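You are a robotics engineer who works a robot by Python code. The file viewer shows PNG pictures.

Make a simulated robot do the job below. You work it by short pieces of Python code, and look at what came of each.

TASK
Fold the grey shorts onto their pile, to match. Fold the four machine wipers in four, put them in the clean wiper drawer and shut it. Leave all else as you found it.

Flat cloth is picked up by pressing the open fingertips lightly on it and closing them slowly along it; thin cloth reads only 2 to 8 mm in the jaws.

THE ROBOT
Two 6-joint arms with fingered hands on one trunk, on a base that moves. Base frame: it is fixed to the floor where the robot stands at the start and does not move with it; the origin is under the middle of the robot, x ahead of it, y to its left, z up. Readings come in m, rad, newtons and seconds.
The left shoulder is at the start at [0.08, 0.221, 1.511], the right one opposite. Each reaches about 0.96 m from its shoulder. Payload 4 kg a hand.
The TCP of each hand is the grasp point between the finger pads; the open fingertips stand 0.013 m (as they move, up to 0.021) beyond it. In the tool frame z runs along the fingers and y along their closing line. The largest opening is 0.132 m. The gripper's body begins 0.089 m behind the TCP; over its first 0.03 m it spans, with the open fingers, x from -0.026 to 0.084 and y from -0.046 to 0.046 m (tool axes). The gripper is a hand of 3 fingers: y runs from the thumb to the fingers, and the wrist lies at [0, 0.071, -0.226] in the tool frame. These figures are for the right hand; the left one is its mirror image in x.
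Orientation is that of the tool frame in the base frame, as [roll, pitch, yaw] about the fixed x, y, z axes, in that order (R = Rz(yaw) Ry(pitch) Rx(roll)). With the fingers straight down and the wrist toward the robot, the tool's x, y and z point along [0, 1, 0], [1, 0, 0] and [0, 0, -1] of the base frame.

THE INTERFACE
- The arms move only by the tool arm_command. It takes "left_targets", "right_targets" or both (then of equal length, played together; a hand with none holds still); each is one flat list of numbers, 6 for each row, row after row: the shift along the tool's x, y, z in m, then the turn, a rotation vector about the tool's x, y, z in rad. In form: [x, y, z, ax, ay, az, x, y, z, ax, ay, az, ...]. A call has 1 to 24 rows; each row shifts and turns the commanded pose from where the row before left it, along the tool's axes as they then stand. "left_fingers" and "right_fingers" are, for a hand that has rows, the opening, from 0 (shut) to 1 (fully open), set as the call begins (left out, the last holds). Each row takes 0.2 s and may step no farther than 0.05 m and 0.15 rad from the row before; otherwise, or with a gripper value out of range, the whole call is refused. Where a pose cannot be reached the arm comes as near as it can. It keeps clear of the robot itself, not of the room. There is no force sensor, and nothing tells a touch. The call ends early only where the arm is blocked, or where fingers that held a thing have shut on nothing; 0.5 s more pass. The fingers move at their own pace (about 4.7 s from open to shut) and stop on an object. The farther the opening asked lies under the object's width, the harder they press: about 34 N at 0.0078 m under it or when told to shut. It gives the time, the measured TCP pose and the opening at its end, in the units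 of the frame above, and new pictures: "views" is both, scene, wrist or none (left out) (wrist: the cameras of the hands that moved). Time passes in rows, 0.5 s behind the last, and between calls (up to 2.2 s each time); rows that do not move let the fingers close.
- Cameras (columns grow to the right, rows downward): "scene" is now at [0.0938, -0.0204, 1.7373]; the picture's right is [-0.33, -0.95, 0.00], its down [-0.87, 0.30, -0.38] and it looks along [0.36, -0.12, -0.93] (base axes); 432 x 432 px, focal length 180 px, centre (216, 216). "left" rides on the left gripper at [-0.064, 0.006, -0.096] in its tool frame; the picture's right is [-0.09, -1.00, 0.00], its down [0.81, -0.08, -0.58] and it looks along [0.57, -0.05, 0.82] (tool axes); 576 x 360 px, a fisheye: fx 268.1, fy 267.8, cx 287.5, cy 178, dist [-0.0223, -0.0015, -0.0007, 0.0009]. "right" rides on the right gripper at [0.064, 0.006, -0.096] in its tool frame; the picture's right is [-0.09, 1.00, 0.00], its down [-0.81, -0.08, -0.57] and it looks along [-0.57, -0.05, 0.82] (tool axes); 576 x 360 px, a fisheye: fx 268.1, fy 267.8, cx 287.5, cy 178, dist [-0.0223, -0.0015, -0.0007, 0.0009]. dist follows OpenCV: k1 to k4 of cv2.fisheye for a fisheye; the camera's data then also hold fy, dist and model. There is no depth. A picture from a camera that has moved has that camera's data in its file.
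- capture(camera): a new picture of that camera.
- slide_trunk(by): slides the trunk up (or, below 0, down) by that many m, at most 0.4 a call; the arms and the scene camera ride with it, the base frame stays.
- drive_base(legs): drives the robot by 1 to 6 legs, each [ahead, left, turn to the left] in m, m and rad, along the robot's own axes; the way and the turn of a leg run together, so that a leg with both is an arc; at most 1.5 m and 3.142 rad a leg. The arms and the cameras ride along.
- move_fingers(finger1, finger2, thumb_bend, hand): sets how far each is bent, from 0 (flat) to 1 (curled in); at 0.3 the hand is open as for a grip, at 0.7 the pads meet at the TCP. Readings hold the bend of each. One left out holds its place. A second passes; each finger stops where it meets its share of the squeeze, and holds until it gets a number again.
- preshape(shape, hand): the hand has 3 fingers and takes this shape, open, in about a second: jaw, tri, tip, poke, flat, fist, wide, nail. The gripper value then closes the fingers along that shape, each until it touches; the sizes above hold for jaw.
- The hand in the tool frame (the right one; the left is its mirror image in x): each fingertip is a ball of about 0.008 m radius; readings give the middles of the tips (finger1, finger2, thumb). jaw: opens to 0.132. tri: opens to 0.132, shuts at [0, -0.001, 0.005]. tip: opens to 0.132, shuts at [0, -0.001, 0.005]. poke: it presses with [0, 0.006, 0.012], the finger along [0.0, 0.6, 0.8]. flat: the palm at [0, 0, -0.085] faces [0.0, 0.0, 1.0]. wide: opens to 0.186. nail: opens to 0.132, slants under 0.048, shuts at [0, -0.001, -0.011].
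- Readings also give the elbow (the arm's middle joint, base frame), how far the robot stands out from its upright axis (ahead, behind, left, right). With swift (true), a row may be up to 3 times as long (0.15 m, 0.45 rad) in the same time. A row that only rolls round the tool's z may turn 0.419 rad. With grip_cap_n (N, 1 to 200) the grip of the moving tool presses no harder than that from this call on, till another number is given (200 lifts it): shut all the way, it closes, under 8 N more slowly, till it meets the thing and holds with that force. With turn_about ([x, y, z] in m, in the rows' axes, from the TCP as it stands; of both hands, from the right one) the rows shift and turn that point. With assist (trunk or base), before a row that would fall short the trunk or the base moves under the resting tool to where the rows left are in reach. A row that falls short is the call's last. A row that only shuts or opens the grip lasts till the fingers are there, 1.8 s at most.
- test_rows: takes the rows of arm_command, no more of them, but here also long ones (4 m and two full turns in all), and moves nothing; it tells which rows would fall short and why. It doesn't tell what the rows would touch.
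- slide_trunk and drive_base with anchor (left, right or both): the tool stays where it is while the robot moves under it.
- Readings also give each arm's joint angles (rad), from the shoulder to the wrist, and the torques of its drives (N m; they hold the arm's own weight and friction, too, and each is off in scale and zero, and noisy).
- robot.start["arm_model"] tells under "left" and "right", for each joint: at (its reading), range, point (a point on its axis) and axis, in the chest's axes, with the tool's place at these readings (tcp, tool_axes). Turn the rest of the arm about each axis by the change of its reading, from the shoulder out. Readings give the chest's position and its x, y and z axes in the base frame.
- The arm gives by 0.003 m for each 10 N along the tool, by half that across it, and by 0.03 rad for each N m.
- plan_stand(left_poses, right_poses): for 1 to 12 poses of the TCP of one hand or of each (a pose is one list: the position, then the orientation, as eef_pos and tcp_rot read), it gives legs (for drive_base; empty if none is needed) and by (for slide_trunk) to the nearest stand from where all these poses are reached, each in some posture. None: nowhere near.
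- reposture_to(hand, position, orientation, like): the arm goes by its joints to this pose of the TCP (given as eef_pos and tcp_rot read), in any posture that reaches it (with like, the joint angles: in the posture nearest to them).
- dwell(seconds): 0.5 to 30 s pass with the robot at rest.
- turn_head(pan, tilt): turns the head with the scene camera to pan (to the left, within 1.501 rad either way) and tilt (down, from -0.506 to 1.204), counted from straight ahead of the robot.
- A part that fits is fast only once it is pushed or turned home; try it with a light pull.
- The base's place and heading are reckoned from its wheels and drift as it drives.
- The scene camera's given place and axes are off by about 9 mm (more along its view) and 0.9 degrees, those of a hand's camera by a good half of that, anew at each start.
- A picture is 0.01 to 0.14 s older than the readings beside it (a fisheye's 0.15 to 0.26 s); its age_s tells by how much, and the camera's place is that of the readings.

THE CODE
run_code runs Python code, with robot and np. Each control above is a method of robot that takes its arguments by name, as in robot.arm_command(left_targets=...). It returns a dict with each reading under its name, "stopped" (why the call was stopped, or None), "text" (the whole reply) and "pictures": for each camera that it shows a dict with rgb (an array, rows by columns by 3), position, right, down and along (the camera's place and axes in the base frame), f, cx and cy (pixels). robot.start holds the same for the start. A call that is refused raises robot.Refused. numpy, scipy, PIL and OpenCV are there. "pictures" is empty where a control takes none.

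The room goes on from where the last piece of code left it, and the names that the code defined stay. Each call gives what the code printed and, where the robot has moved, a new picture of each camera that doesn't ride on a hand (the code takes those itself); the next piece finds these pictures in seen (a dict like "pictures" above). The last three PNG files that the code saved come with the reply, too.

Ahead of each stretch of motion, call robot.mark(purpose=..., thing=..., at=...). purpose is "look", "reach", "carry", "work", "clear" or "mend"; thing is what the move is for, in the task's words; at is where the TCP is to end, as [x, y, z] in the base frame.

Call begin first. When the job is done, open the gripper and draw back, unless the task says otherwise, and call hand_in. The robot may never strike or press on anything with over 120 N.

Request:
begin()

```text
The code runs in /workdir/runs/start0.
time_s: 0.0
left_eef_pos: [0.6421, 0.226, 0.9449]
left_tcp_rot: [-3.14, 0.002, 1.569]
left_opening: 0.1319
left_shape: jaw
left_bend: [0.3, 0.3, 0.3]
left_fingertips: [[-0.0121, 0.074, 0.0053], [0.012, 0.074, 0.005], [0.0002, -0.0745, 0.0038]]
left_joint angles: [0.009, 0.853, 0.0, 0.469, -0.007, -2.019, -0.01]
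left_joint torques: [-1.29, 20.09, 2.17, 8.15, 0.13, -0.71, -0.21]
left_elbow: [0.388, 0.223, 1.293]
right_eef_pos: [0.3437, -0.2331, 0.736]
right_tcp_rot: [-3.14, 0.0, 1.571]
right_opening: 0.1319
right_shape: jaw
right_bend: [0.3, 0.3, 0.3]
right_fingertips: [[0.0118, 0.0728, 0.0055], [-0.012, 0.0737, 0.0046], [-0.0004, -0.0745, 0.0044]]
right_joint angles: [0.037, -0.009, 0.0, 1.164, -0.024, -1.852, -0.035]
right_joint torques: [0.57, 6.75, 0.64, 5.68, -0.04, -0.28, -0.07]
right_elbow: [0.115, -0.222, 1.136]
trunk travel left (down, up): [-0.763, 0.077]
robot x, y, heading: [0.0019, 0.0024, -0.001]
stands out: [0.77, 0.29, 0.29, 0.3]
chest position: [0.0042, -0.0, 1.5108]
chest axes: [[1.0, 0.0, -0.0027], [0.0, 1.0, 0.0], [0.0027, 0.0, 1.0]]
head pan, tilt: [-0.332, 1.178]
at 0 s; pictures: scene
```

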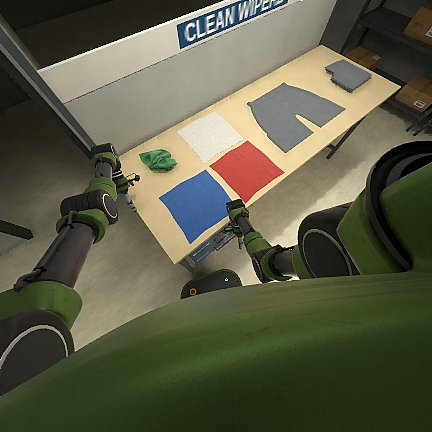

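```python
import numpy as np, cv2
from PIL import Image
print(robot.start.keys())
print(robot.start['arm_model'])
p=robot.start['pictures']['scene']
print({k:v for k,v in p.items() if k!='rgb'})
def save(p,name,s=2,crop=None):
    im=p['rgb'] if isinstance(p,dict) else p
    if crop: im=im[crop[1]:crop[3],crop[0]:crop[2]]
    im=cv2.resize(im,None,fx=s,fy=s,interpolation=cv2.INTER_CUBIC)
    Image.fromarray(im).save(name)
save(p,'s0.png',4,(100,0,432,300))
r=robot.capture(camera='left');print(r.keys());print(r['text'])
L0=r['pictures']['left'];save(L0,'l0.png')
r=robot.capture(camera='right')
R0=r['pictures']['right'];save(R0,'r0.png')
print({k:v for k,v in R0.items() if k!='rgb'})
```

```text
dict_keys(['stopped', 'text', 'time_s', 'left_eef_pos', 'left_tcp_rot', 'left_opening', 'left_shape', 'left_bend', 'left_fingertips', 'left_joint angles', 'left_joint torques', 'left_elbow', 'right_eef_pos', 'right_tcp_rot', 'right_opening', 'right_shape', 'right_bend', 'right_fingertips', 'right_joint angles', 'right_joint torques', 'right_elbow', 'trunk travel left (down, up)', 'robot x, y, heading', 'stands out', 'chest position', 'chest axes', 'head pan, tilt', 'pictures', 'arm_model'])
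{'left': {'at': [0.00855, 0.85416, 0.0, 0.46862, -0.00628, -2.01952, -0.011], 'range': [[-1.8675, 1.8675], [-1.15192, 2.16421], [0.0, 0.0], [0.03491, 2.56563], [-2.86234, 2.86234], [-2.00713, 2.00713], [-3.00197, 3.00197]], 'point': [[0.0756, 0.2209, 0.104], [0.0758, 0.2209, 0.0003], [0.1609, 0.2216, -0.0733], [0.3841, 0.2235, -0.2165], [0.4811, 0.2243, -0.2799], [0.7067, 0.2262, -0.3364], [0.6619, 0.2262, -0.3902]], 'axis': [[-0.0027, 0.0, 1.0], [0.0085, -1.0, 0.0], [0.0, 0.0, 0.0], [0.0085, -1.0, 0.0], [-0.97, -0.0083, 0.2428], [0.007, -1.0, -0.006], [0.6396, -0.0002, 0.7687]], 'slides': [False, False, False, False, False, False, False], 'tcp': [0.6369, 0.2261, -0.5623], 'tool_axes': [[0.0014, 1.0, -0.001], [1.0, -0.0014, 0.0041], [0.0041, -0.001, -1.0]]}, 'right': {'at': [0.03718, -0.00855, 0.0, 1.16379, -0.02461, -1.85145, -0.03526], 'range': [[-1.8675, 1.8675], [-1.15192, 2.16421], [0.0, 0.0], [0.03491, 2.56563], [-2.86234, 2.86234], [-2.00713, 2.00713], [-3.00197, 3.00197]], 'point': [[0.0756, -0.2208, 0.104], [0.0758, -0.2208, 0.0004], [0.0752, -0.2208, -0.1121], [0.1116, -0.2221, -0.3749], [0.1966, -0.2252, -0.4535], [0.4094, -0.2331, -0.5468], [0.3647, -0.2331, -0.6007]], 'axis': [[0.0027, 0.0, -1.0], [-0.0371, -0.9993, -0.0001], [0.0, 0.0, 0.0], [-0.0371, -0.9993, -0.0001], [0.9153, -0.0339, -0.4012], [-0.0272, -0.9994, 0.0224], [-0.6396, 0.0002, -0.7687]], 'slides': [False, False, False, False, False, False, False], 'tcp': [0.3397, -0.2331, -0.7728], 'tool_axes': [[0.0001, 1.0, 0.0001], [1.0, -0.0001, 0.0042], [0.0042, 0.0001, -1.0]]}}
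{'position': array([ 0.0938, -0.0204,  1.7373]), 'right': array([-3.253e-01, -9.456e-01,  9.000e-04]), 'down': array([-0.8749,  0.3006, -0.3797]), 'along': array([ 0.3588, -0.1243, -0.9251]), 'f': 180.1, 'cx': 216.0, 'cy': 216.0, 'age_s': 0.031}
dict_keys(['stopped', 'text', 'taken', 'pictures'])
taken
{'position': array([ 0.3498, -0.1688,  0.8317]), 'right': array([ 0.9957, -0.0927, -0.0013]), 'down': array([-0.0752, -0.8154,  0.574 ]), 'along': array([-0.0543, -0.5714, -0.8188]), 'f': 268.1, 'cx': 287.5, 'cy': 178.0, 'fy': 267.8, 'dist': array([-0.0223, -0.0015, -0.0007,  0.0009]), 'model': 'fisheye', 'age_s': 0.181}
at 0 s; pictures: s0.png, l0.png, r0.png
```

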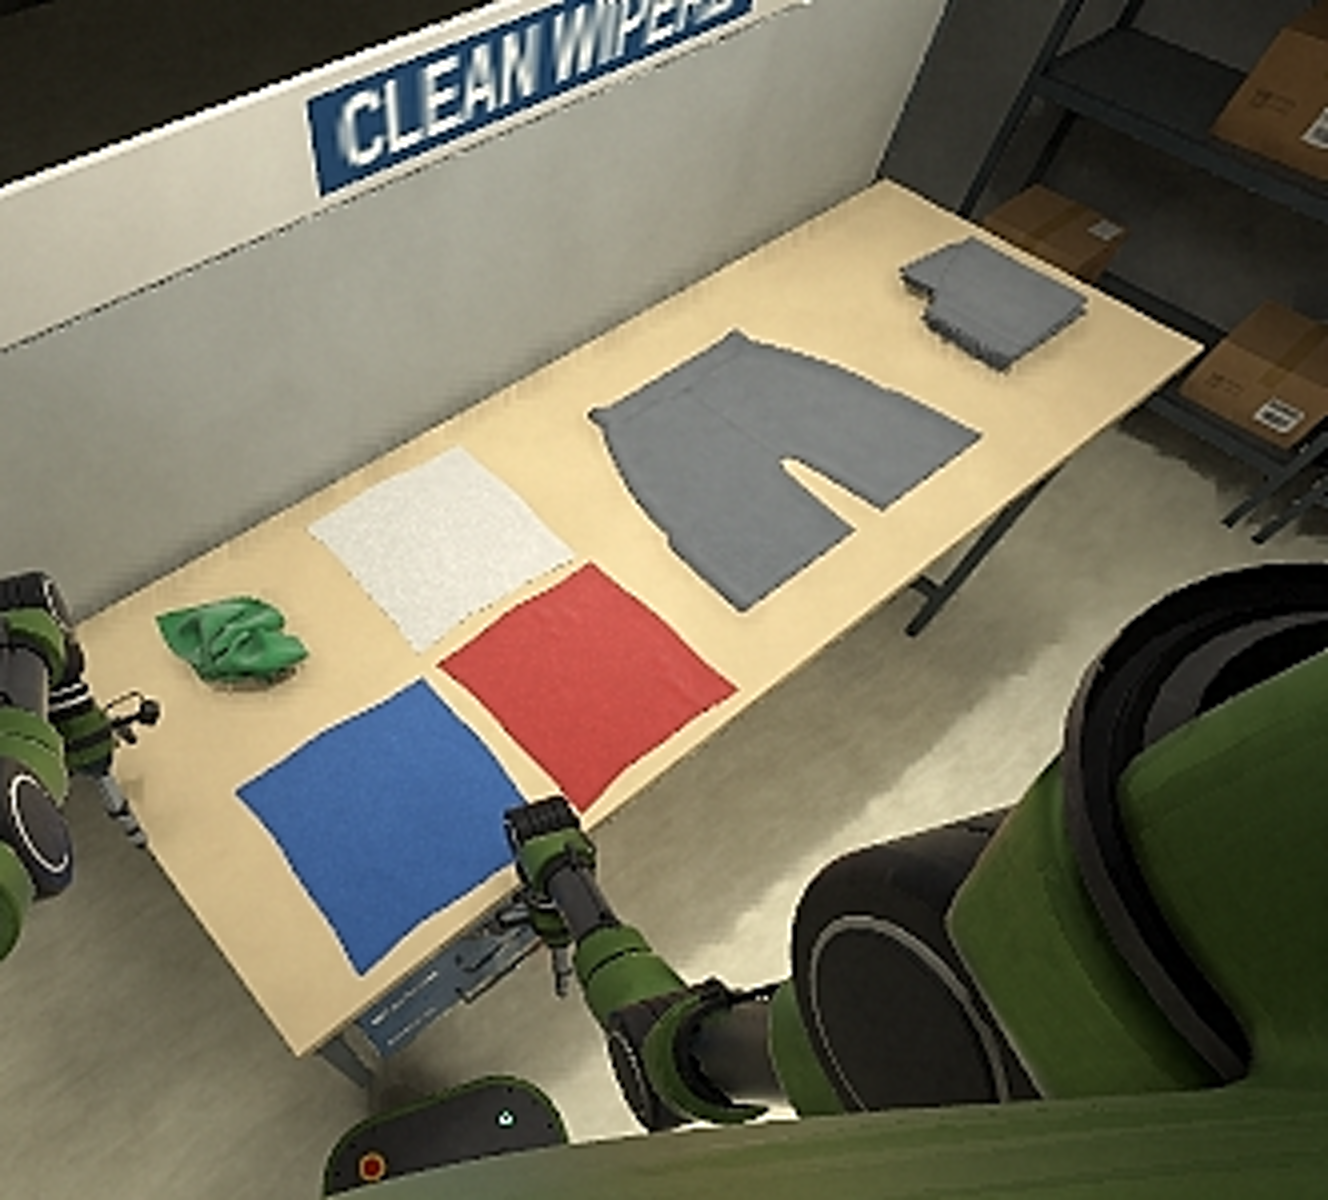

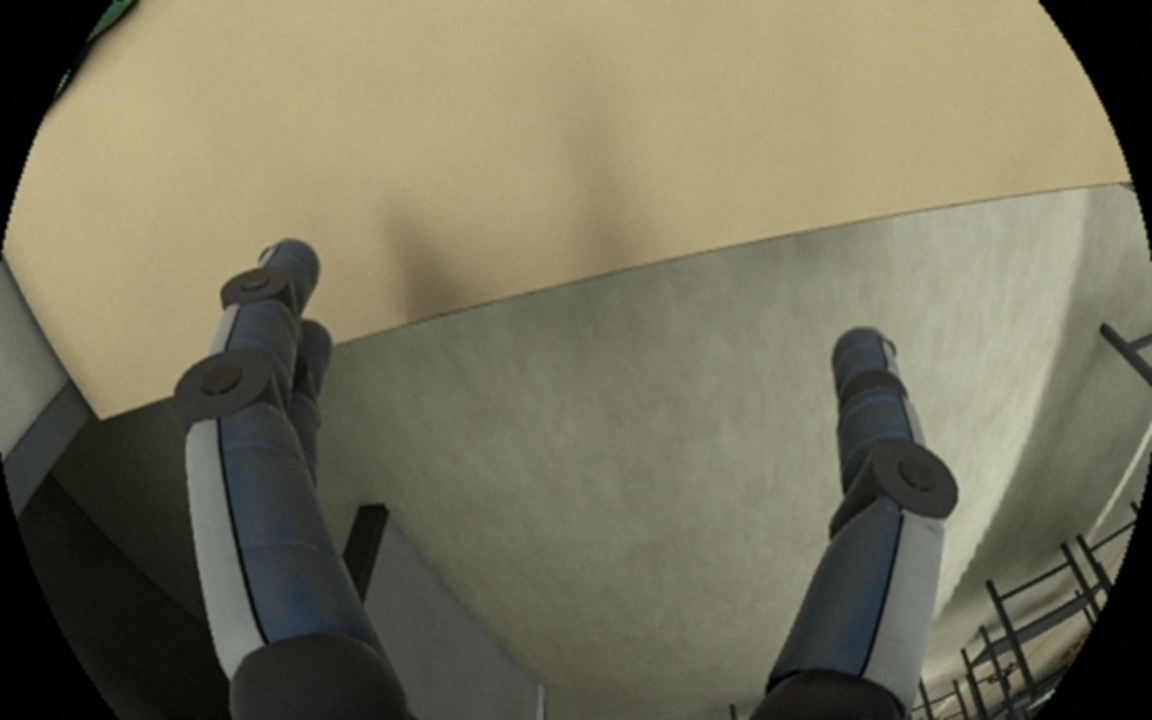

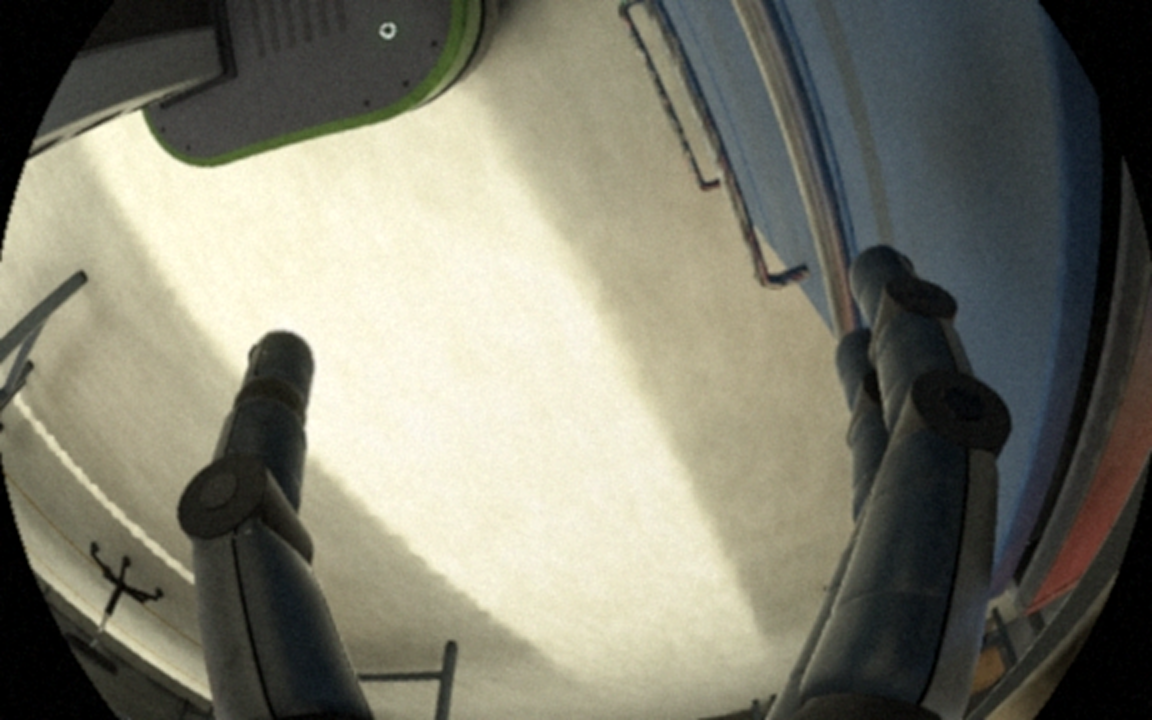

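```python
from scipy.spatial.transform import Rotation as Rot
def ray(p,u,v):
    if p.get('model')=='fisheye':
        x=(u-p['cx'])/p['f'];y=(v-p['cy'])/p['fy'];td=np.hypot(x,y);k=p['dist'];t=td
        for i in range(20):
            t=td/(1+k[0]*t**2+k[1]*t**4+k[2]*t**6+k[3]*t**8)
        s=np.sin(t)/max(td,1e-9)
        d=np.array([x*s,y*s,np.cos(t)])
    else:
        d=np.array([(u-p['cx'])/p['f'],(v-p['cy'])/p['f'],1.])
    d=d[0]*np.array(p['right'])+d[1]*np.array(p['down'])+d[2]*np.array(p['along'])
    return np.array(p['position']),d/np.linalg.norm(d)
def onz(p,u,v,z):
    o,d=ray(p,u,v);return o+d*(z-o[2])/d[2]
def proj(p,P):
    P=np.asarray(P,float);q=P-np.array(p['position'])
    x=q@np.array(p['right']);y=q@np.array(p['down']);z=q@np.array(p['along'])
    if p.get('model')=='fisheye':
        r=np.hypot(x,y);t=np.arctan2(r,z);k=p['dist']
        td=t*(1+k[0]*t**2+k[1]*t**4+k[2]*t**6+k[3]*t**8)
        return np.stack([p['cx']+p['f']*td*x/np.maximum(r,1e-9),p['cy']+p['fy']*td*y/np.maximum(r,1e-9)],-1)
    z=np.where(z>1e-3,z,1e-3)
    return np.stack([p['cx']+p['f']*x/z,p['cy']+p['f']*y/z],-1)
def tri(*obs):
    A=np.zeros((3,3));b=np.zeros(3)
    for p,u,v in obs:
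        o,d=ray(p,u,v);M=np.eye(3)-np.outer(d,d);A+=M;b+=M@o
    X=np.linalg.solve(A,b)
    return X,[float(np.linalg.norm(np.cross(X-ray(p,u,v)[0],ray(p,u,v)[1]))) for p,u,v in obs]
S0=robot.start['pictures']['scene']
np.set_printoptions(precision=4,suppress=True)
print(tri((S0,174.6,263.5),(L0,566,91.5)))
for z in [0.8,0.82,0.84,0.86,0.88,0.9]:
    print(z,'scene',onz(S0,174.6,263.5,z),onz(S0,128.5,195,z),onz(S0,321,44.6,z),onz(S0,400.4,86.4,z),'left',onz(L0,51,209,z),onz(L0,300,137,z),onz(L0,540,93,z))
```

```text
(array([0.2747, 0.1379, 0.8205]), [0.004149195097172883, 0.0041491950971728414])
0.8 scene [0.2792 0.1371 0.8   ] [0.752  0.2987 0.8   ] [ 1.761  -1.6208  0.8   ] [ 1.0374 -1.9049  0.8   ] left [1.0496 0.4387 0.8   ] [0.6246 0.2809 0.8   ] [0.3118 0.1646 0.8   ]
0.82 scene [0.2752 0.1338 0.82  ] [0.738  0.2919 0.82  ] [ 1.7254 -1.5867  0.82  ] [ 1.0173 -1.8647  0.82  ] left [1.0165 0.4159 0.82  ] [0.6266 0.2711 0.82  ] [0.3395 0.1645 0.82  ]
0.84 scene [0.2713 0.1304 0.84  ] [0.7239 0.2851 0.84  ] [ 1.6898 -1.5525  0.84  ] [ 0.9971 -1.8245  0.84  ] left [0.9834 0.3931 0.84  ] [0.6285 0.2613 0.84  ] [0.3673 0.1643 0.84  ]
0.86 scene [0.2673 0.127  0.86  ] [0.7099 0.2783 0.86  ] [ 1.6542 -1.5184  0.86  ] [ 0.977  -1.7843  0.86  ] left [0.9503 0.3703 0.86  ] [0.6305 0.2515 0.86  ] [0.3951 0.1641 0.86  ]
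0.88 scene [0.2634 0.1237 0.88  ] [0.6958 0.2715 0.88  ] [ 1.6187 -1.4842  0.88  ] [ 0.9568 -1.7441  0.88  ] left [0.9172 0.3475 0.88  ] [0.6325 0.2418 0.88  ] [0.4229 0.1639 0.88  ]
0.9 scene [0.2594 0.1203 0.9   ] [0.6818 0.2647 0.9   ] [ 1.5831 -1.4501  0.9   ] [ 0.9367 -1.7039  0.9   ] left [0.8841 0.3247 0.9   ] [0.6344 0.232  0.9   ] [0.4506 0.1637 0.9   ]
at 0 s; pictures: none, as the robot has not moved
```

```python
TH=0.356; T0=np.array([0.267,0.127,0.0]); ZT=0.86
def Rz(a): return Rot.from_euler('z',a).as_matrix()
def t2b(P): return np.asarray(P,float)@Rz(TH).T+T0
def b2t(P): return (np.asarray(P,float)-T0)@Rz(TH)
def ortho(p,xr,yr,z=None,res=0.002,grid=0.1,name=None,frame=True):
    z=ZT if z is None else z
    xs=np.arange(xr[1],xr[0],-res);ys=np.arange(yr[1],yr[0],-res)
    X,Y=np.meshgrid(xs,ys,indexing='ij');P=np.stack([X,Y,np.full_like(X,z)],-1)
    uv=proj(p,t2b(P) if frame else P).astype(np.float32)
    im=cv2.remap(p['rgb'],uv[...,0],uv[...,1],cv2.INTER_CUBIC)
    raw=im.copy()
    if grid:
        ov=im.copy()
        for g in np.arange(np.ceil(xr[0]/grid)*grid,xr[1],grid):
            r=int(round((xr[1]-g)/res));cv2.line(ov,(0,r),(im.shape[1],r),(0,255,255),1)
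        for g in np.arange(np.ceil(yr[0]/grid)*grid,yr[1],grid):
            c=int(round((yr[1]-g)/res));cv2.line(ov,(c,0),(c,im.shape[0]),(0,255,255),1)
        im=cv2.addWeighted(ov,0.3,im,0.7,0)
        for g in np.arange(np.ceil(xr[0]/grid)*grid,xr[1],grid):
            r=int(round((xr[1]-g)/res));cv2.putText(im,'%.2f'%g,(2,r-2),0,0.4,(255,0,255),1)
        for g in np.arange(np.ceil(yr[0]/grid)*grid,yr[1],grid):
            c=int(round((yr[1]-g)/res));cv2.putText(im,'%.2f'%g,(c+2,12),0,0.4,(255,0,255),1)
    if name: Image.fromarray(im).save(name)
    return raw
ortho(S0,(-0.25,0.9),(-2.2,0.15),res=0.0016,name='o0.png')
print(b2t([0.3437,-0.2331,0.736]),b2t([0.3437+0.082,-0.2331,0.736]),b2t([0,0,0]),b2t([0.6421,0.226,0.9449]))
save(S0,'s0b.png',10,(165,210,265,290))
```

```text
[-0.0536 -0.3643  0.736 ] [ 0.0232 -0.3928  0.736 ] [-0.2945 -0.026   0.    ] [ 0.3861 -0.0379  0.9449]
at 0 s; pictures: o0.png, s0b.png
```

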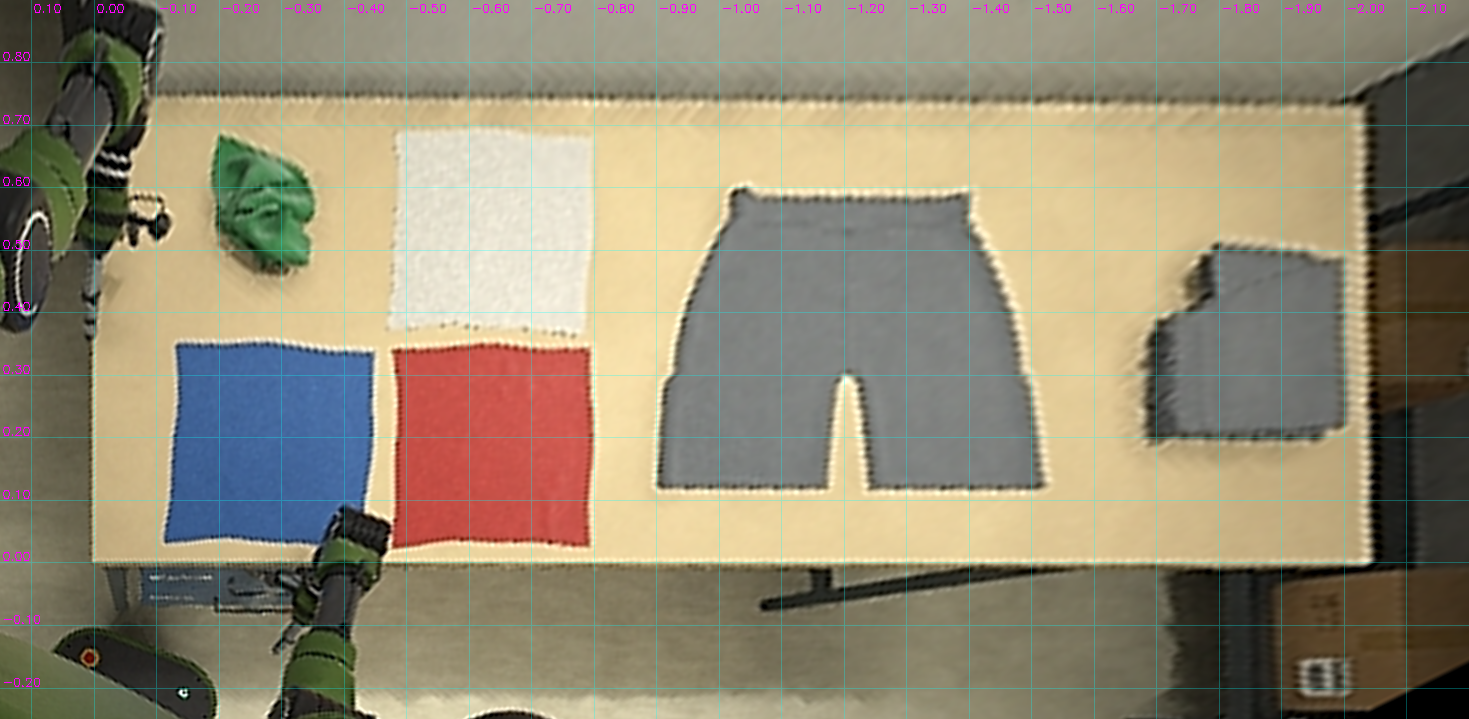

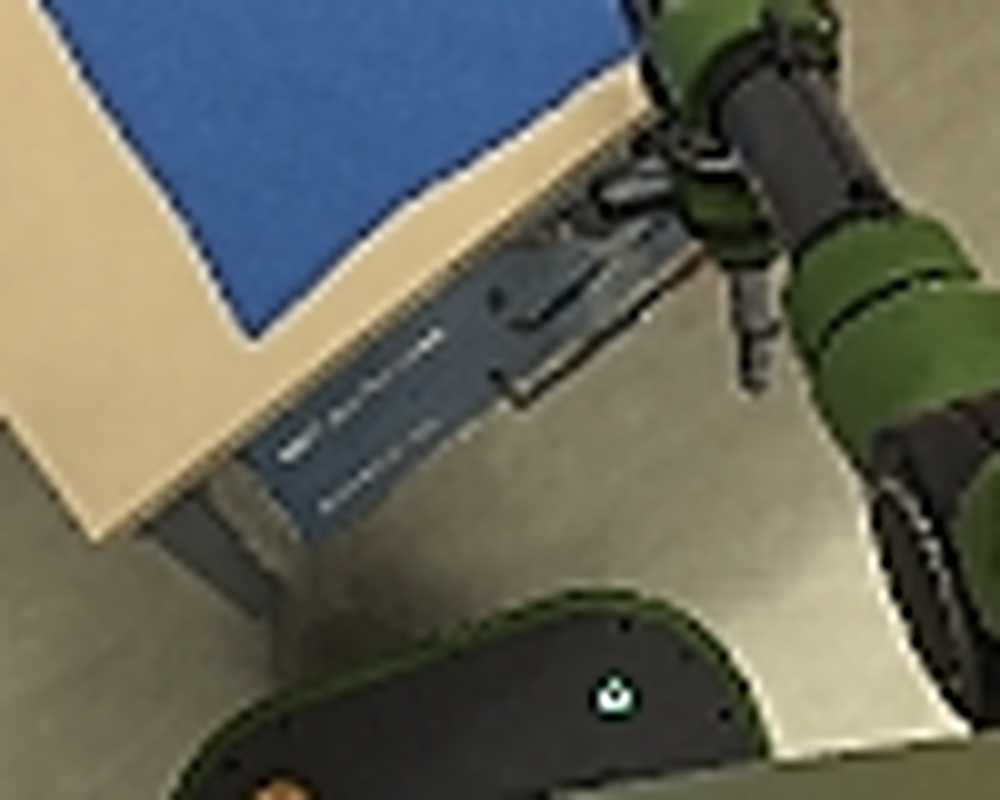

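```python
from scipy.optimize import least_squares
AM=robot.start['arm_model']
def rodr(a,t):
    K=np.array([[0,-a[2],a[1]],[a[2],0,-a[0]],[-a[1],a[0],0]]);return np.eye(3)+np.sin(t)*K+(1-np.cos(t))*K@K
JI=[0,1,3,4,5,6]
MD={}
for h in AM:
    m=AM[h];ax=np.array(m['axis'],float);ax[JI]/=np.linalg.norm(ax[JI],axis=1)[:,None]
    MD[h]=dict(at=np.array(m['at']),pt=np.array(m['point']),ax=ax,rg=np.array(m['range']),tcp=np.array(m['tcp']),R=Rot.from_matrix(np.array(m['tool_axes']).T).as_matrix())
def fk(h,q,full=False):
    m=MD[h];R=np.eye(3);t=np.zeros(3);pts=[];axs=[]
    for i in JI:
        pts.append(R@m['pt'][i]+t);axs.append(R@m['ax'][i])
        Ri=rodr(m['ax'][i],q[i]-m['at'][i]);t=R@(m['pt'][i]-Ri@m['pt'][i])+t;R=R@Ri
    p=R@m['tcp']+t;Rt=R@m['R']
    return (p,Rt,np.array(pts),np.array(axs)) if full else (p,Rt)
def ik(h,p,R,q0,it=60):
    q=np.array(q0,float);m=MD[h]
    for k in range(it):
        pp,RR,pts,axs=fk(h,q,True)
        e=np.r_[p-pp,0.3*Rot.from_matrix(R@RR.T).as_rotvec()]
        if np.linalg.norm(e)<1e-4: break
        J=np.vstack([np.cross(axs,pp-pts).T,0.3*axs.T])
        dq=J.T@np.linalg.solve(J@J.T+1e-4*np.eye(6),e);n=np.abs(dq).max()
        if n>0.3:dq*=0.3/n
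        q[JI]+=dq;q=np.clip(q,m['rg'][:,0],m['rg'][:,1])
    pp,RR=fk(h,q)
    err=np.linalg.norm(np.r_[p-pp,0.3*Rot.from_matrix(R@RR.T).as_rotvec()])
    return q,err
def margin(h,q):
    m=MD[h];return np.minimum(q-m['rg'][:,0],m['rg'][:,1]-q)[JI].min()
RD=np.array([[0,1,0],[1,0,0],[0,0,-1.]]).T
def Rtool(yaw=0,tilt=0,side=0):
    # yaw about world z; tilt>0: fingers lean toward +y tool; side>0: fingers lean toward +x tool
    return Rz(yaw)@RD@Rot.from_rotvec([-tilt,0,0]).as_matrix()@Rot.from_rotvec([0,side,0]).as_matrix()
for h in ['left','right']:
    print(fk(h,np.array(robot.start[h+'_joint angles']))[0]+robot.start['chest position'],robot.start[h+'_eef_pos'])
q0=np.array(robot.start['right_joint angles'])
for chest in [1.51,1.38]:
  for yaw in [0,0.8,1.57,-0.8,-1.57]:
    print('chest',chest,'yaw',yaw)
    for x in np.arange(0.9,0.25,-0.1):
        s=''
        for y in np.arange(0.4,-0.81,-0.1):
            q,e=ik('right',np.array([x,y,0.88-chest]),Rtool(yaw),q0,40)
            s+=' %.1f'%margin('right',q) if e<2e-3 else '  . '
        print('%.1f'%x,s)
```

```text
[0.6407 0.2266 0.9479] [0.6421, 0.226, 0.9449]
[ 0.3435 -0.2329  0.738 ] [0.3437, -0.2331, 0.736]
chest 1.51 yaw 0
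0.9   .   .   .   .   .   .   .   .   .   .   .   .   . 
0.8   .   .   .   .   .   .   .   .   .   .   .   .   . 
0.7   .   .   .   .   .   .   .   .   .   .   .   .   . 
0.6   .   .   .   .   .   .  0.2  .   .   .   .   .   . 
0.5   .   .   .  0.2  .   .   .   .   .  0.1  .   .   . 
0.4   .   .  0.2 0.0  .   .   .   .   .   .  0.1  .   . 
0.3   .  0.2 0.1  .   .   .   .   .   .   .  0.1 0.3  . 
chest 1.51 yaw 0.8
0.9   .   .   .   .   .   .   .   .   .   .   .   .   . 
0.8   .   .   .   .   .   .   .   .   .   .   .   .   . 
0.7   .   .   .   .   .   .   .   .   .   .   .   .   . 
0.6   .   .   .   .   .  0.2 0.2 0.2 0.4  .   .   .   . 
0.5   .   .   .   .   .   .   .  0.0 0.2 0.3 0.5  .   . 
0.4   .   .   .   .   .   .   .   .  0.1 0.3 0.5 0.7  . 
0.3   .   .   .   .   .   .   .  0.0 0.2 0.4 0.5 0.7 0.3
chest 1.51 yaw 1.57
0.9   .   .   .   .   .   .   .   .   .   .   .   .   . 
0.8   .   .   .   .   .   .   .   .   .   .   .   .   . 
0.7   .   .   .   .   .   .   .   .   .   .   .   .   . 
0.6   .   .   .   .   .  0.4 0.4 0.5 0.7 0.7  .   .   . 
0.5   .   .   .  0.2 0.1 0.2 0.3 0.4 0.6 0.8 0.9 0.4  . 
0.4   .   .  0.2 0.0 0.0 0.1 0.2 0.4 0.6 0.8 0.8 0.7  . 
0.3   .   .   .   .   .   .  0.2 0.5 0.6 0.8 0.6 0.5 0.5
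chest 1.51 yaw -0.8
0.9   .   .   .   .   .   .   .   .   .   .   .   .   . 
0.8   .   .   .   .   .   .   .   .   .   .   .   .   . 
0.7   .   .   .   .   .   .   .   .   .   .   .   .   . 
0.6   .   .   .   .  0.2 0.3 0.2 0.2  .   .   .   .   . 
0.5   .   .   .  0.4 0.2 0.1  .   .   .  0.0  .   .   . 
0.4   .   .  0.5 0.4 0.2 0.1  .   .   .   .   .   .   . 
0.3   .  0.7 0.6 0.4 0.3 0.1  .   .   .   .   .  0.2  . 
chest 1.51 yaw -1.57
0.9   .   .   .   .   .   .   .   .   .   .   .   .   . 
0.8   .   .   .   .   .   .   .   .   .   .   .   .   . 
0.7   .   .   .   .   .   .   .   .   .   .   .   .   . 
0.6   .   .   .  0.6 0.7 0.6 0.5 0.4 0.4  .   .   .   . 
0.5   .   .  0.8 0.8 0.7 0.5 0.4 0.2 0.2 0.2  .   .   . 
0.4   .  0.7 0.8 0.8 0.7 0.5 0.3 0.1 0.0  .  0.1  .   . 
0.3  0.3 0.5 0.6 0.7 0.7 0.6 0.3 0.1  .   .   .  0.2  . 
chest 1.38 yaw 0
0.9   .   .   .   .   .   .   .   .   .   .   .   .   . 
0.8   .   .   .   .   .   .   .   .   .   .   .   .   . 
0.7   .   .   .   .   .   .   .   .   .   .   .   .   . 
0.6   .   .   .   .   .   .   .   .   .   .   .   .   . 
0.5   .   .   .   .   .   .   .   .   .   .   .   .   . 
0.4   .  0.1  .   .   .   .   .   .   .   .   .   .   . 
0.3   .  0.0  .   .   .   .   .   .   .   .   .   .  0.2
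chest 1.38 yaw 0.8
0.9   .   .   .   .   .   .   .   .   .   .   .   .   . 
0.8   .   .   .   .   .   .   .   .   .   .   .   .   . 
0.7   .   .   .   .   .   .   .   .   .   .   .   .   . 
0.6   .   .   .   .   .   .   .   .   .  0.1 0.4  .   . 
0.5   .   .  0.0  .   .   .   .   .   .  0.0 0.2 0.4  . 
0.4   .   .   .   .   .   .   .   .   .  0.0 0.2 0.3 0.6
0.3   .   .   .   .   .   .   .   .   .  0.1 0.2 0.4 0.5
chest 1.38 yaw 1.57
0.9   .   .   .   .   .   .   .   .   .   .   .   .   . 
0.8   .   .   .   .   .   .   .   .   .   .   .   .   . 
0.7   .   .   .   .   .  0.3 0.3 0.4 0.5 0.5  .   .   . 
0.6   .   .   .  0.1 0.0 0.0 0.1 0.2 0.4 0.5 0.7 0.3  . 
0.5   .   .   .   .   .   .  0.0 0.2 0.3 0.5 0.6 0.7 0.4
0.4   .   .   .   .   .   .   .  0.1 0.3 0.5 0.6 0.5 0.5
0.3   .   .   .   .   .   .   .  0.2 0.3 0.4 0.4 0.4 0.3
chest 1.38 yaw -0.8
0.9   .   .   .   .   .   .   .   .   .   .   .   .   . 
0.8   .   .   .   .   .   .   .   .   .   .   .   .   . 
0.7   .   .   .   .   .   .   .   .   .   .   .   .   . 
0.6   .   .   .  0.2 0.0  .   .   .   .   .   .   .   . 
0.5   .  0.2 0.3 0.1  .   .   .   .   .   .   .   .   . 
0.4   .  0.4 0.2 0.1  .   .   .   .   .   .   .   .   . 
0.3  0.7 0.4 0.3 0.1  .   .   .   .   .   .   .   .   . 
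chest 1.38 yaw -1.57
0.9   .   .   .   .   .   .   .   .   .   .   .   .   . 
0.8   .   .   .   .   .   .   .   .   .   .   .   .   . 
0.7   .   .   .   .  0.6 0.5 0.4 0.3  .   .   .   .   . 
0.6   .   .  0.8 0.6 0.4 0.3 0.2 0.1 0.0 0.1  .   .   . 
0.5   .  0.7 0.7 0.5 0.4 0.2 0.1  .   .   .   .   .   . 
0.4  0.5 0.5 0.6 0.5 0.4 0.2 0.0  .   .   .   .   .   . 
0.3  0.3 0.3 0.4 0.5 0.3 0.2 0.0  .   .   .   .   .   .
at 0 s; pictures: none, as the robot has not moved
```

```python
caps=[robot.capture(camera='scene')['pictures']['scene'] for i in range(6)]
Sa=dict(caps[0]);Sa['rgb']=np.mean([c['rgb'] for c in caps],0).astype(np.uint8)
im=Sa['rgb'][50:100,315:380].astype(float);im=np.clip((im-40)*2,0,255).astype(np.uint8)
save(im,'pile.png',14)
def bestik(h,p,R,seeds):
    best=None
    for s in seeds:
        q,e=ik(h,p,R,s,40)
        if e<2e-3 and (best is None or margin(h,q)>margin(h,best)): best=q
    return best
for chest in [1.5,1.3]:
  for yaw,side in [(1.57,0),(1.57,-0.4),(2.2,0),(2.6,0),(-1.57,0.4),(-2.2,0)]:
    print('chest',chest,'yaw',yaw,'side',side, 'z axis',Rtool(yaw,0,side)[:,2])
    for x in np.arange(0.9,0.25,-0.1):
        s=''
        for y in np.arange(0.4,-0.81,-0.1):
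            s0=q0.copy();s0[6]=np.sign(yaw)*1.5;s0[5]=-1.3;s0[1]=0.4
            s1=s0.copy();s1[6]*=-1
            q=bestik('right',np.array([x,y,0.88-chest]),Rtool(yaw,0,side),[s0,s1])
            s+=' %.1f'%margin('right',q) if q is not None else '  . '
        print('%.1f'%x,s)
```

```text
chest 1.5 yaw 1.57 side 0 z axis [ 0.  0. -1.]
0.9   .   .   .   .   .   .   .   .   .   .   .   .   . 
0.8   .   .   .   .   .   .   .   .   .   .   .   .   . 
0.7   .   .   .   .   .   .   .   .   .   .   .   .   . 
0.6   .   .   .   .  0.4 0.3 0.4 0.5 0.7 0.8  .   .   . 
0.5   .   .   .  0.2 0.1 0.2 0.3 0.4 0.6 0.7 0.9 0.5  . 
0.4   .   .  0.1  .   .  0.1 0.2 0.4 0.6 0.7 0.8 0.7 0.2
0.3   .   .   .   .   .   .  0.2 0.5 0.6 0.7 0.6 0.5 0.5
chest 1.5 yaw 1.57 side -0.4 z axis [ 0.3894 -0.0003 -0.9211]
0.9   .   .   .   .   .   .   .   .   .   .   .   .   . 
0.8   .   .   .   .   .   .   .   .   .   .   .   .   . 
0.7   .   .   .   .   .  0.6 0.8 0.9 0.8 0.6  .   .   . 
0.6   .   .   .  0.4 0.4 0.5 0.6 0.8 0.9 1.1 0.9  .   . 
0.5   .   .   .  0.2 0.3 0.4 0.5 0.8 0.9 1.0 1.0 0.9  . 
0.4   .   .  0.1 0.1 0.1 0.3 0.5 0.7 0.7 0.8 0.7 0.6 0.4
0.3   .   .   .   .   .  0.1 0.4 0.5 0.6 0.6 0.4 0.3 0.2
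chest 1.5 yaw 2.2 side 0 z axis [ 0.  0. -1.]
0.9   .   .   .   .   .   .   .   .   .   .   .   .   . 
0.8   .   .   .   .   .   .   .   .   .   .   .   .   . 
0.7   .   .   .   .   .   .  0.6 0.6 0.5  .   .   .   . 
0.6   .   .   .   .  0.6 0.7 0.8 0.9 0.7 0.5 0.4  .   . 
0.5   .   .   .  0.4 0.4 0.5 0.7 0.8 0.6 0.4 0.2 0.0  . 
0.4   .   .  0.3 0.3 0.3 0.4 0.6 0.7 0.5 0.2  .   .  0.1
0.3   .  0.2 0.1 0.1 0.2 0.3 0.5 0.5 0.3  .  0.0 0.1 0.3
chest 1.5 yaw 2.6 side 0 z axis [ 0.  0. -1.]
0.9   .   .   .   .   .   .   .   .   .   .   .   .   . 
0.8   .   .   .   .   .   .   .   .   .   .   .   .   . 
0.7   .   .   .   .   .  0.6 0.7 0.5 0.3  .   .   .   . 
0.6   .   .   .  0.6 0.8 0.9 0.7 0.4 0.2  .  0.0  .   . 
0.5   .   .  0.6 0.6 0.7 0.8 0.7 0.4 0.1  .  0.1 0.4  . 
0.4   .   .  0.5 0.5 0.6 0.7 0.7 0.3  .  0.1 0.3 0.5 0.2
0.3   .  0.5 0.3 0.3 0.4 0.6 0.5 0.2 0.1 0.4 0.5 0.6 0.6
chest 1.5 yaw -1.57 side 0.4 z axis [ 0.3894  0.0003 -0.9211]
0.9   .   .   .   .   .   .   .   .   .   .   .   .   . 
0.8   .   .   .   .   .   .   .   .   .   .   .   .   . 
0.7   .   .   .  0.2 0.7 0.9 0.8 0.7 0.2  .   .   .   . 
0.6   .   .  0.7 1.1 1.0 0.8 0.7 0.5 0.5 0.4  .   .   . 
0.5   .  0.7 0.9 1.1 1.0 0.8 0.6 0.4 0.3 0.2 0.3  .   . 
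0.4   .  0.5 0.7 0.9 0.7 0.7 0.6 0.3 0.2 0.1 0.1  .   . 
0.3  0.1 0.2 0.4 0.5 0.6 0.5 0.5 0.2 0.0  .   .  0.1  . 
chest 1.5 yaw -2.2 side 0 z axis [ 0.  0. -1.]
0.9   .   .   .   .   .   .   .   .   .   .   .   .   . 
0.8   .   .   .   .   .   .   .   .   .   .   .   .   . 
0.7   .   .   .   .  0.2 0.6 0.6 0.4  .   .   .   .   . 
0.6   .   .  0.2 0.5 0.6 0.8 0.8 0.7 0.6 0.6  .   .   . 
0.5   .   .  0.1 0.3 0.5 0.7 0.7 0.6 0.5 0.4 0.5  .   . 
0.4   .   .   .  0.1 0.4 0.7 0.7 0.5 0.3 0.3 0.3 0.2  . 
0.3  0.4 0.2 0.1  .  0.1 0.5 0.5 0.4 0.2 0.1 0.1 0.2  . 
chest 1.3 yaw 1.57 side 0 z axis [ 0.  0. -1.]
0.9   .   .   .   .   .   .   .   .   .   .   .   .   . 
0.8   .   .   .   .   .   .   .   .   .   .   .   .   . 
0.7   .   .   .   .  0.2 0.1 0.2 0.2 0.4 0.5 0.2  .   . 
0.6   .   .   .   .   .   .   .  0.1 0.2 0.4 0.5 0.7  . 
0.5   .   .   .   .   .   .   .  0.0 0.1 0.3 0.4 0.6 0.6
0.4   .   .   .   .   .   .   .   .  0.1 0.3 0.4 0.4 0.4
0.3   .   .   .   .   .   .   .   .  0.1 0.3 0.4 0.3 0.2
chest 1.3 yaw 1.57 side -0.4 z axis [ 0.3894 -0.0003 -0.9211]
0.9   .   .   .   .   .   .   .   .   .   .   .   .   . 
0.8   .   .   .   .   .  0.5 0.5 0.6 0.7 0.6  .   .   . 
0.7   .   .   .  0.2 0.2 0.3 0.3 0.4 0.6 0.7 0.8 0.6  . 
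0.6   .   .  0.1 0.0 0.0 0.1 0.2 0.3 0.5 0.6 0.7 0.9 0.6
0.5   .  0.0  .   .   .   .  0.1 0.3 0.4 0.6 0.7 0.7 0.6
0.4   .   .   .   .   .   .  0.1 0.1 0.2 0.3 0.5 0.5 0.4
0.3   .   .   .   .   .   .   .   .   .  0.2 0.4 0.3 0.3
chest 1.3 yaw 2.2 side 0 z axis [ 0.  0. -1.]
0.9   .   .   .   .   .   .   .   .   .   .   .   .   . 
0.8   .   .   .   .   .   .  0.5 0.5 0.3  .   .   .   . 
0.7   .   .   .  0.2 0.4 0.4 0.5 0.5 0.6 0.4 0.4  .   . 
0.6   .   .  0.3 0.2 0.2 0.2 0.3 0.4 0.5 0.3 0.2 0.1  . 
0.5   .  0.3 0.0 0.0 0.0 0.1 0.2 0.3 0.4 0.2 0.1  .   . 
0.4   .   .   .   .   .   .  0.1 0.2 0.3 0.1  .   .  0.0
0.3   .   .   .   .   .   .  0.0  .  0.0  .   .  0.1 0.1
chest 1.3 yaw 2.6 side 0 z axis [ 0.  0. -1.]
0.9   .   .   .   .   .   .   .   .   .   .   .   .   . 
0.8   .   .   .   .   .  0.5 0.6 0.4 0.3  .   .   .   . 
0.7   .   .   .  0.6 0.6 0.6 0.5 0.3 0.1 0.0  .   .   . 
0.6   .   .  0.5 0.4 0.4 0.4 0.4 0.2 0.1  .   .  0.1  . 
0.5   .  0.4 0.2 0.2 0.2 0.3 0.4 0.2 0.0  .  0.1 0.2 0.3
0.4   .  0.2 0.1 0.1 0.1 0.2 0.2 0.2  .  0.0 0.2 0.3 0.4
0.3  0.2  .   .   .   .  0.1  .   .  0.0 0.2 0.3 0.4 0.5
chest 1.3 yaw -1.57 side 0.4 z axis [ 0.3894  0.0003 -0.9211]
0.9   .   .   .   .   .   .   .   .   .   .   .   .   . 
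0.8   .   .   .  0.4 0.8 0.7 0.6 0.5 0.4  .   .   .   . 
0.7   .   .  0.9 0.7 0.6 0.5 0.4 0.3 0.2 0.2  .   .   . 
0.6   .  0.8 0.8 0.6 0.5 0.4 0.3 0.1 0.1 0.0 0.0  .   . 
0.5  0.6 0.7 0.7 0.6 0.5 0.4 0.2 0.0  .   .   .   .   . 
0.4  0.4 0.5 0.6 0.4 0.2 0.1 0.1  .   .   .   .   .  0.1
0.3  0.2 0.3 0.4 0.2 0.0  .   .   .   .   .   .   .   . 
chest 1.3 yaw -2.2 side 0 z axis [ 0.  0. -1.]
0.9   .   .   .   .   .   .   .   .   .   .   .   .   . 
0.8   .   .   .   .   .  0.5 0.5 0.2  .   .   .   .   . 
0.7   .   .  0.4 0.4 0.5 0.6 0.5 0.4 0.4 0.4  .   .   . 
0.6   .  0.1 0.2 0.3 0.4 0.4 0.3 0.3 0.2 0.2 0.2  .   . 
0.5   .   .  0.0 0.1 0.3 0.4 0.2 0.1 0.0 0.0 0.0 0.1  . 
0.4  0.0  .   .  0.0 0.2 0.2 0.2 0.0  .   .   .   .  0.2
0.3  0.2 0.1 0.0  .  0.0  .   .   .   .   .   .   .   .
at 0 s; pictures: pile.png
```

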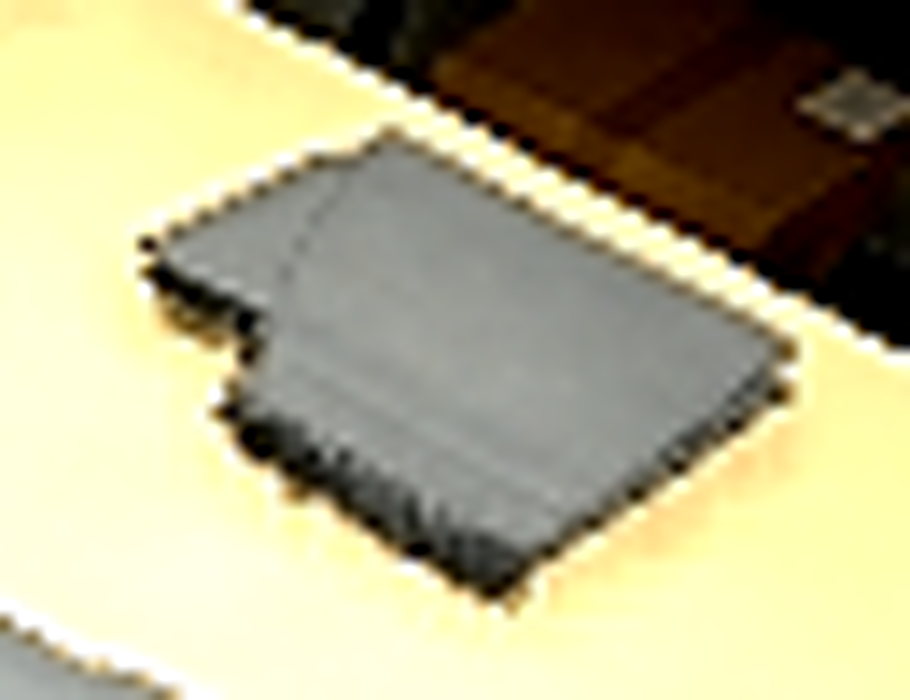

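```python
X,e=tri((S0,226.2,279.3),(R0,193.7,15.2));print('button',X,e)
zb=X[2]
for n,uv in dict(col_fr=(116,37),col_rr=(80,52),base_rear=(78,70),base_r=(150,70),base_fr=(225,42),base_f=(247,5)).items(): print(n,onz(R0,*uv,zb))
for uv in [(109,0),(112,35),(0,80),(70,52)]: print(uv,ray(R0,*uv))
print('base front',onz(S0,205,274,zb),onz(S0,228,269,zb))
# drawer handles
print(b2t(R0['position']))
save(R0,'r0b.png',4,(280,0,576,220))
```

```text
button [ 0.1399 -0.1279  0.2128] [0.003694475001603171, 0.003694475001603233]
col_fr [-0.0854 -0.1235  0.2128]
col_rr [-0.227  -0.1204  0.2128]
base_rear [-0.2535 -0.1692  0.2128]
base_r [-0.0039 -0.2393  0.2128]
base_fr [ 0.2024 -0.2116  0.2128]
base_f [ 0.2635 -0.1321  0.2128]
(109, 0) (array([ 0.3498, -0.1688,  0.8317]), array([-0.5655,  0.1994, -0.8003]))
(112, 35) (array([ 0.3498, -0.1688,  0.8317]), array([-0.584 ,  0.072 , -0.8086]))
(0, 80) (array([ 0.3498, -0.1688,  0.8317]), array([-0.8667,  0.1007, -0.4886]))
(70, 52) (array([ 0.3498, -0.1688,  0.8317]), array([-0.7052,  0.072 , -0.7053]))
base front [0.2348 0.0236 0.2128] [ 0.2109 -0.1657  0.2128]
[-0.0255 -0.3061  0.8317]
at 0 s; pictures: r0b.png
```

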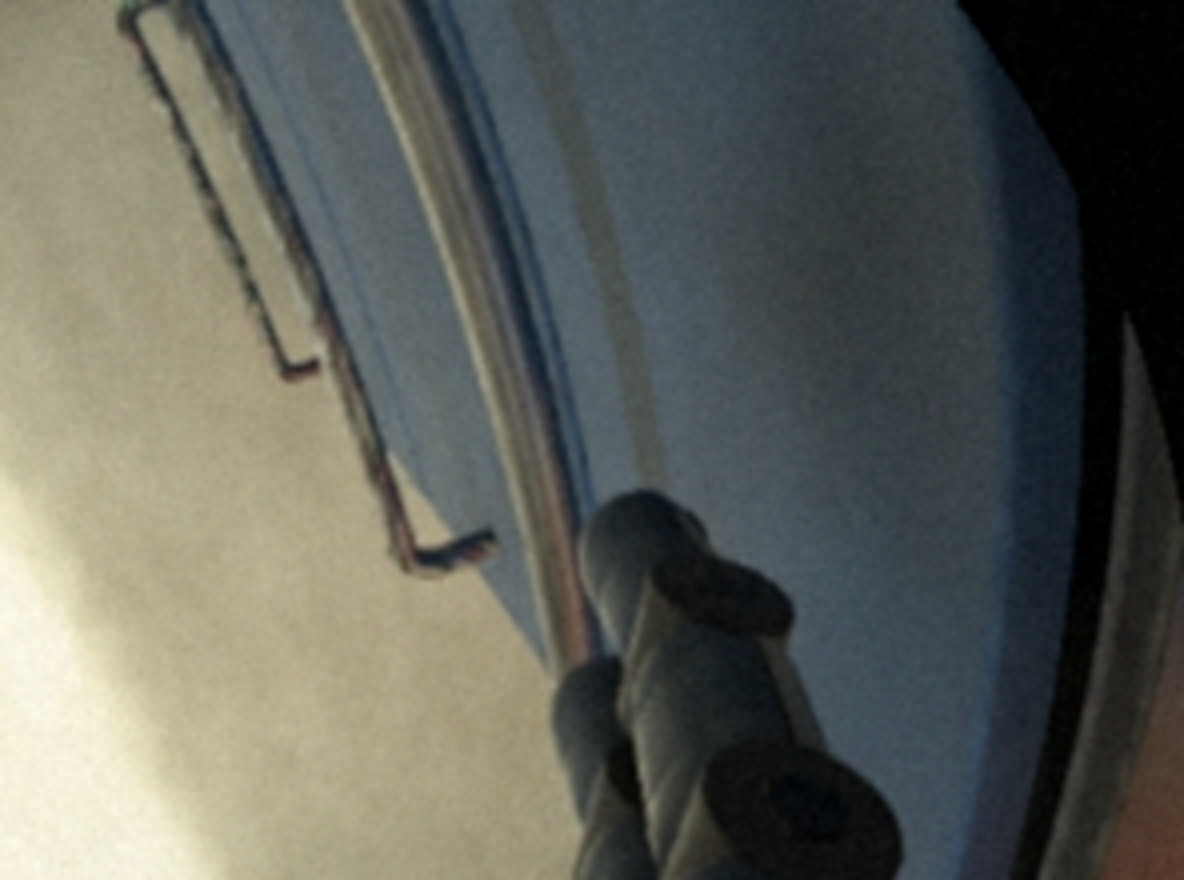

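```python
def onx(p,u,v,x):
    o,d=ray(p,u,v);o=b2t(o);d=d@Rz(TH);return o+d*(x-o[0])/d[0]
X,e=tri((S0,216.7,250.0),(R0,312,5));print('h3 left',b2t(X),e)
for n,uv in dict(h3l=(312,5),h3r=(351,94),h2r=(383,142),h2m=(350,55),h1a=(375,2),h1b=(408,90),h1c=(420,155),post2=(403,135),gap12=(432,75)).items():
    o,d=ray(R0,*uv);d=d@Rz(TH);print(n,d/-d[2])
print(onx(S0,216.5,242.3,0.01),onx(S0,216.7,250,0.01),onx(S0,218,234,0.01))
for t in robot.start['right_fingertips']:
    P=np.array(robot.start['right_eef_pos'])+Rot.from_euler('xyz',robot.start['right_tcp_rot']).as_matrix()@t;print(b2t(P),proj(R0,P))
```

```text
h3 left [ 0.0492 -0.3045  0.0494] [0.0003765963837996567, 0.000376596383799653]
h3l [ 0.0951  0.0018 -1.    ]
h3r [ 0.0928 -0.3766 -1.    ]
h2r [ 0.1542 -0.6384 -1.    ]
h2m [ 0.1466 -0.228  -1.    ]
h1a [ 0.3176 -0.0669 -1.    ]
h1b [ 0.3277 -0.4486 -1.    ]
h1c [ 0.3132 -0.7816 -1.    ]
post2 [ 0.2524 -0.6427 -1.    ]
gap12 [ 0.4548 -0.4218 -1.    ]
[ 0.01   -0.2671  0.5628] [ 0.01   -0.2703  0.3031] [ 0.01   -0.2776  0.7326]
[ 0.0187 -0.3785  0.7304] [440.0552 134.5166]
[ 0.0113 -0.4012  0.7313] [433.3456 176.9834]
[-0.1236 -0.3387  0.7317] [143.2706 180.8007]
at 0 s; pictures: none, as the robot has not moved
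```

```python
import itertools,time
def toch(stand,P,R):
    # stand: table x,y,heading,chest z ; P,R in table frame -> chest frame
    Q=Rz(-stand[2]);return Q@(np.asarray(P,float)-np.array([stand[0],stand[1],stand[3]]))-np.array([0.004,0,0]),Q@R
def seeds(h):
    out=[]
    for j7 in (-1.5,1.5):
        out.append(np.array([0,0.3,0,1.0,0,-1.5,j7]))
    return out
def pathq(h,stand,poses,qs=None):
    best=None
    for s in (seeds(h) if qs is None else [qs]):
        q=s;Q=[];ok=True
        for P,R in poses:
            q,e=ik(h,*toch(stand,P,R),q,25)
            if e>2e-3: ok=False;break
            Q.append(q)
        if ok:
            mg=min(margin(h,q) for q in Q)
            if best is None or mg>best[0]: best=(mg,Q)
    return best
def arc(a,b,hh,n=5):
    a=np.array(a);b=np.array(b)
    return [a+(b-a)*t+np.array([0,0,hh*np.sin(np.pi*t)]) for t in np.linspace(0,1,n)]
zg=0.88
far=arc([0.57,-1.385,zg],[0.57,-1.025,zg],0.11,3);near=arc([0.145,-1.505,zg],[0.145,-0.905,zg],0.17,5)
t0=time.time();res=[]
for hd in [-0.7,-0.35,0,0.35,0.7]:
  hf,hn=('left','right') if hd<0 else ('right','left')
  for sx in [-0.1,-0.17]:
    for sy in np.arange(-1.6,-0.79,0.1):
      for cz in [1.34,1.42,1.5]:
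        st=(sx,sy,hd,cz);r=[]
        for h,pp in ((hf,far),(hn,near)):
            b=None
            for yw in (np.pi/2,-np.pi/2):
                o=pathq(h,st,[(P,Rtool(yw)) for P in pp])
                if o and (b is None or o[0]>b[0]): b=(round(o[0],2),round(yw,2),h)
            if b is None: break
            r.append(b)
        if len(r)==2: res.append((min(r[0][0],r[1][0]),np.round(st,2),r))
res.sort(key=lambda a:-a[0])
for r in res[:15]: print(r)
print(time.time()-t0)
```

```text
(np.float64(0.15), array([-0.17, -1.2 ,  0.7 ,  1.5 ]), [(np.float64(0.32), -1.57, 'right'), (np.float64(0.15), 1.57, 'left')])
(np.float64(0.13), array([-0.17, -1.2 , -0.7 ,  1.5 ]), [(np.float64(0.33), 1.57, 'left'), (np.float64(0.13), -1.57, 'right')])
(np.float64(0.13), array([-0.17, -1.3 , -0.35,  1.42]), [(np.float64(0.2), 1.57, 'left'), (np.float64(0.13), -1.57, 'right')])
(np.float64(0.13), array([-0.1, -1.2,  0.7,  1.5]), [(np.float64(0.25), -1.57, 'right'), (np.float64(0.13), 1.57, 'left')])
(np.float64(0.11), array([-0.1, -1.2, -0.7,  1.5]), [(np.float64(0.27), 1.57, 'left'), (np.float64(0.11), -1.57, 'right')])
(np.float64(0.11), array([-0.1 , -1.3 , -0.35,  1.42]), [(np.float64(0.11), 1.57, 'left'), (np.float64(0.13), -1.57, 'right')])
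(np.float64(0.1), array([-0.1 , -1.1 ,  0.35,  1.42]), [(np.float64(0.1), -1.57, 'right'), (np.float64(0.16), 1.57, 'left')])
(np.float64(0.09), array([-0.1 , -1.2 ,  0.35,  1.5 ]), [(np.float64(0.38), -1.57, 'right'), (np.float64(0.09), 1.57, 'left')])
(np.float64(0.07), array([-0.1 , -1.2 , -0.35,  1.5 ]), [(np.float64(0.4), 1.57, 'left'), (np.float64(0.07), -1.57, 'right')])
(np.float64(0.0), array([-0.1 , -1.  ,  0.  ,  1.34]), [(np.float64(0.0), -1.57, 'right'), (np.float64(0.03), 1.57, 'left')])
18.738495349884033
at 0 s; pictures: none, as the robot has not moved
```

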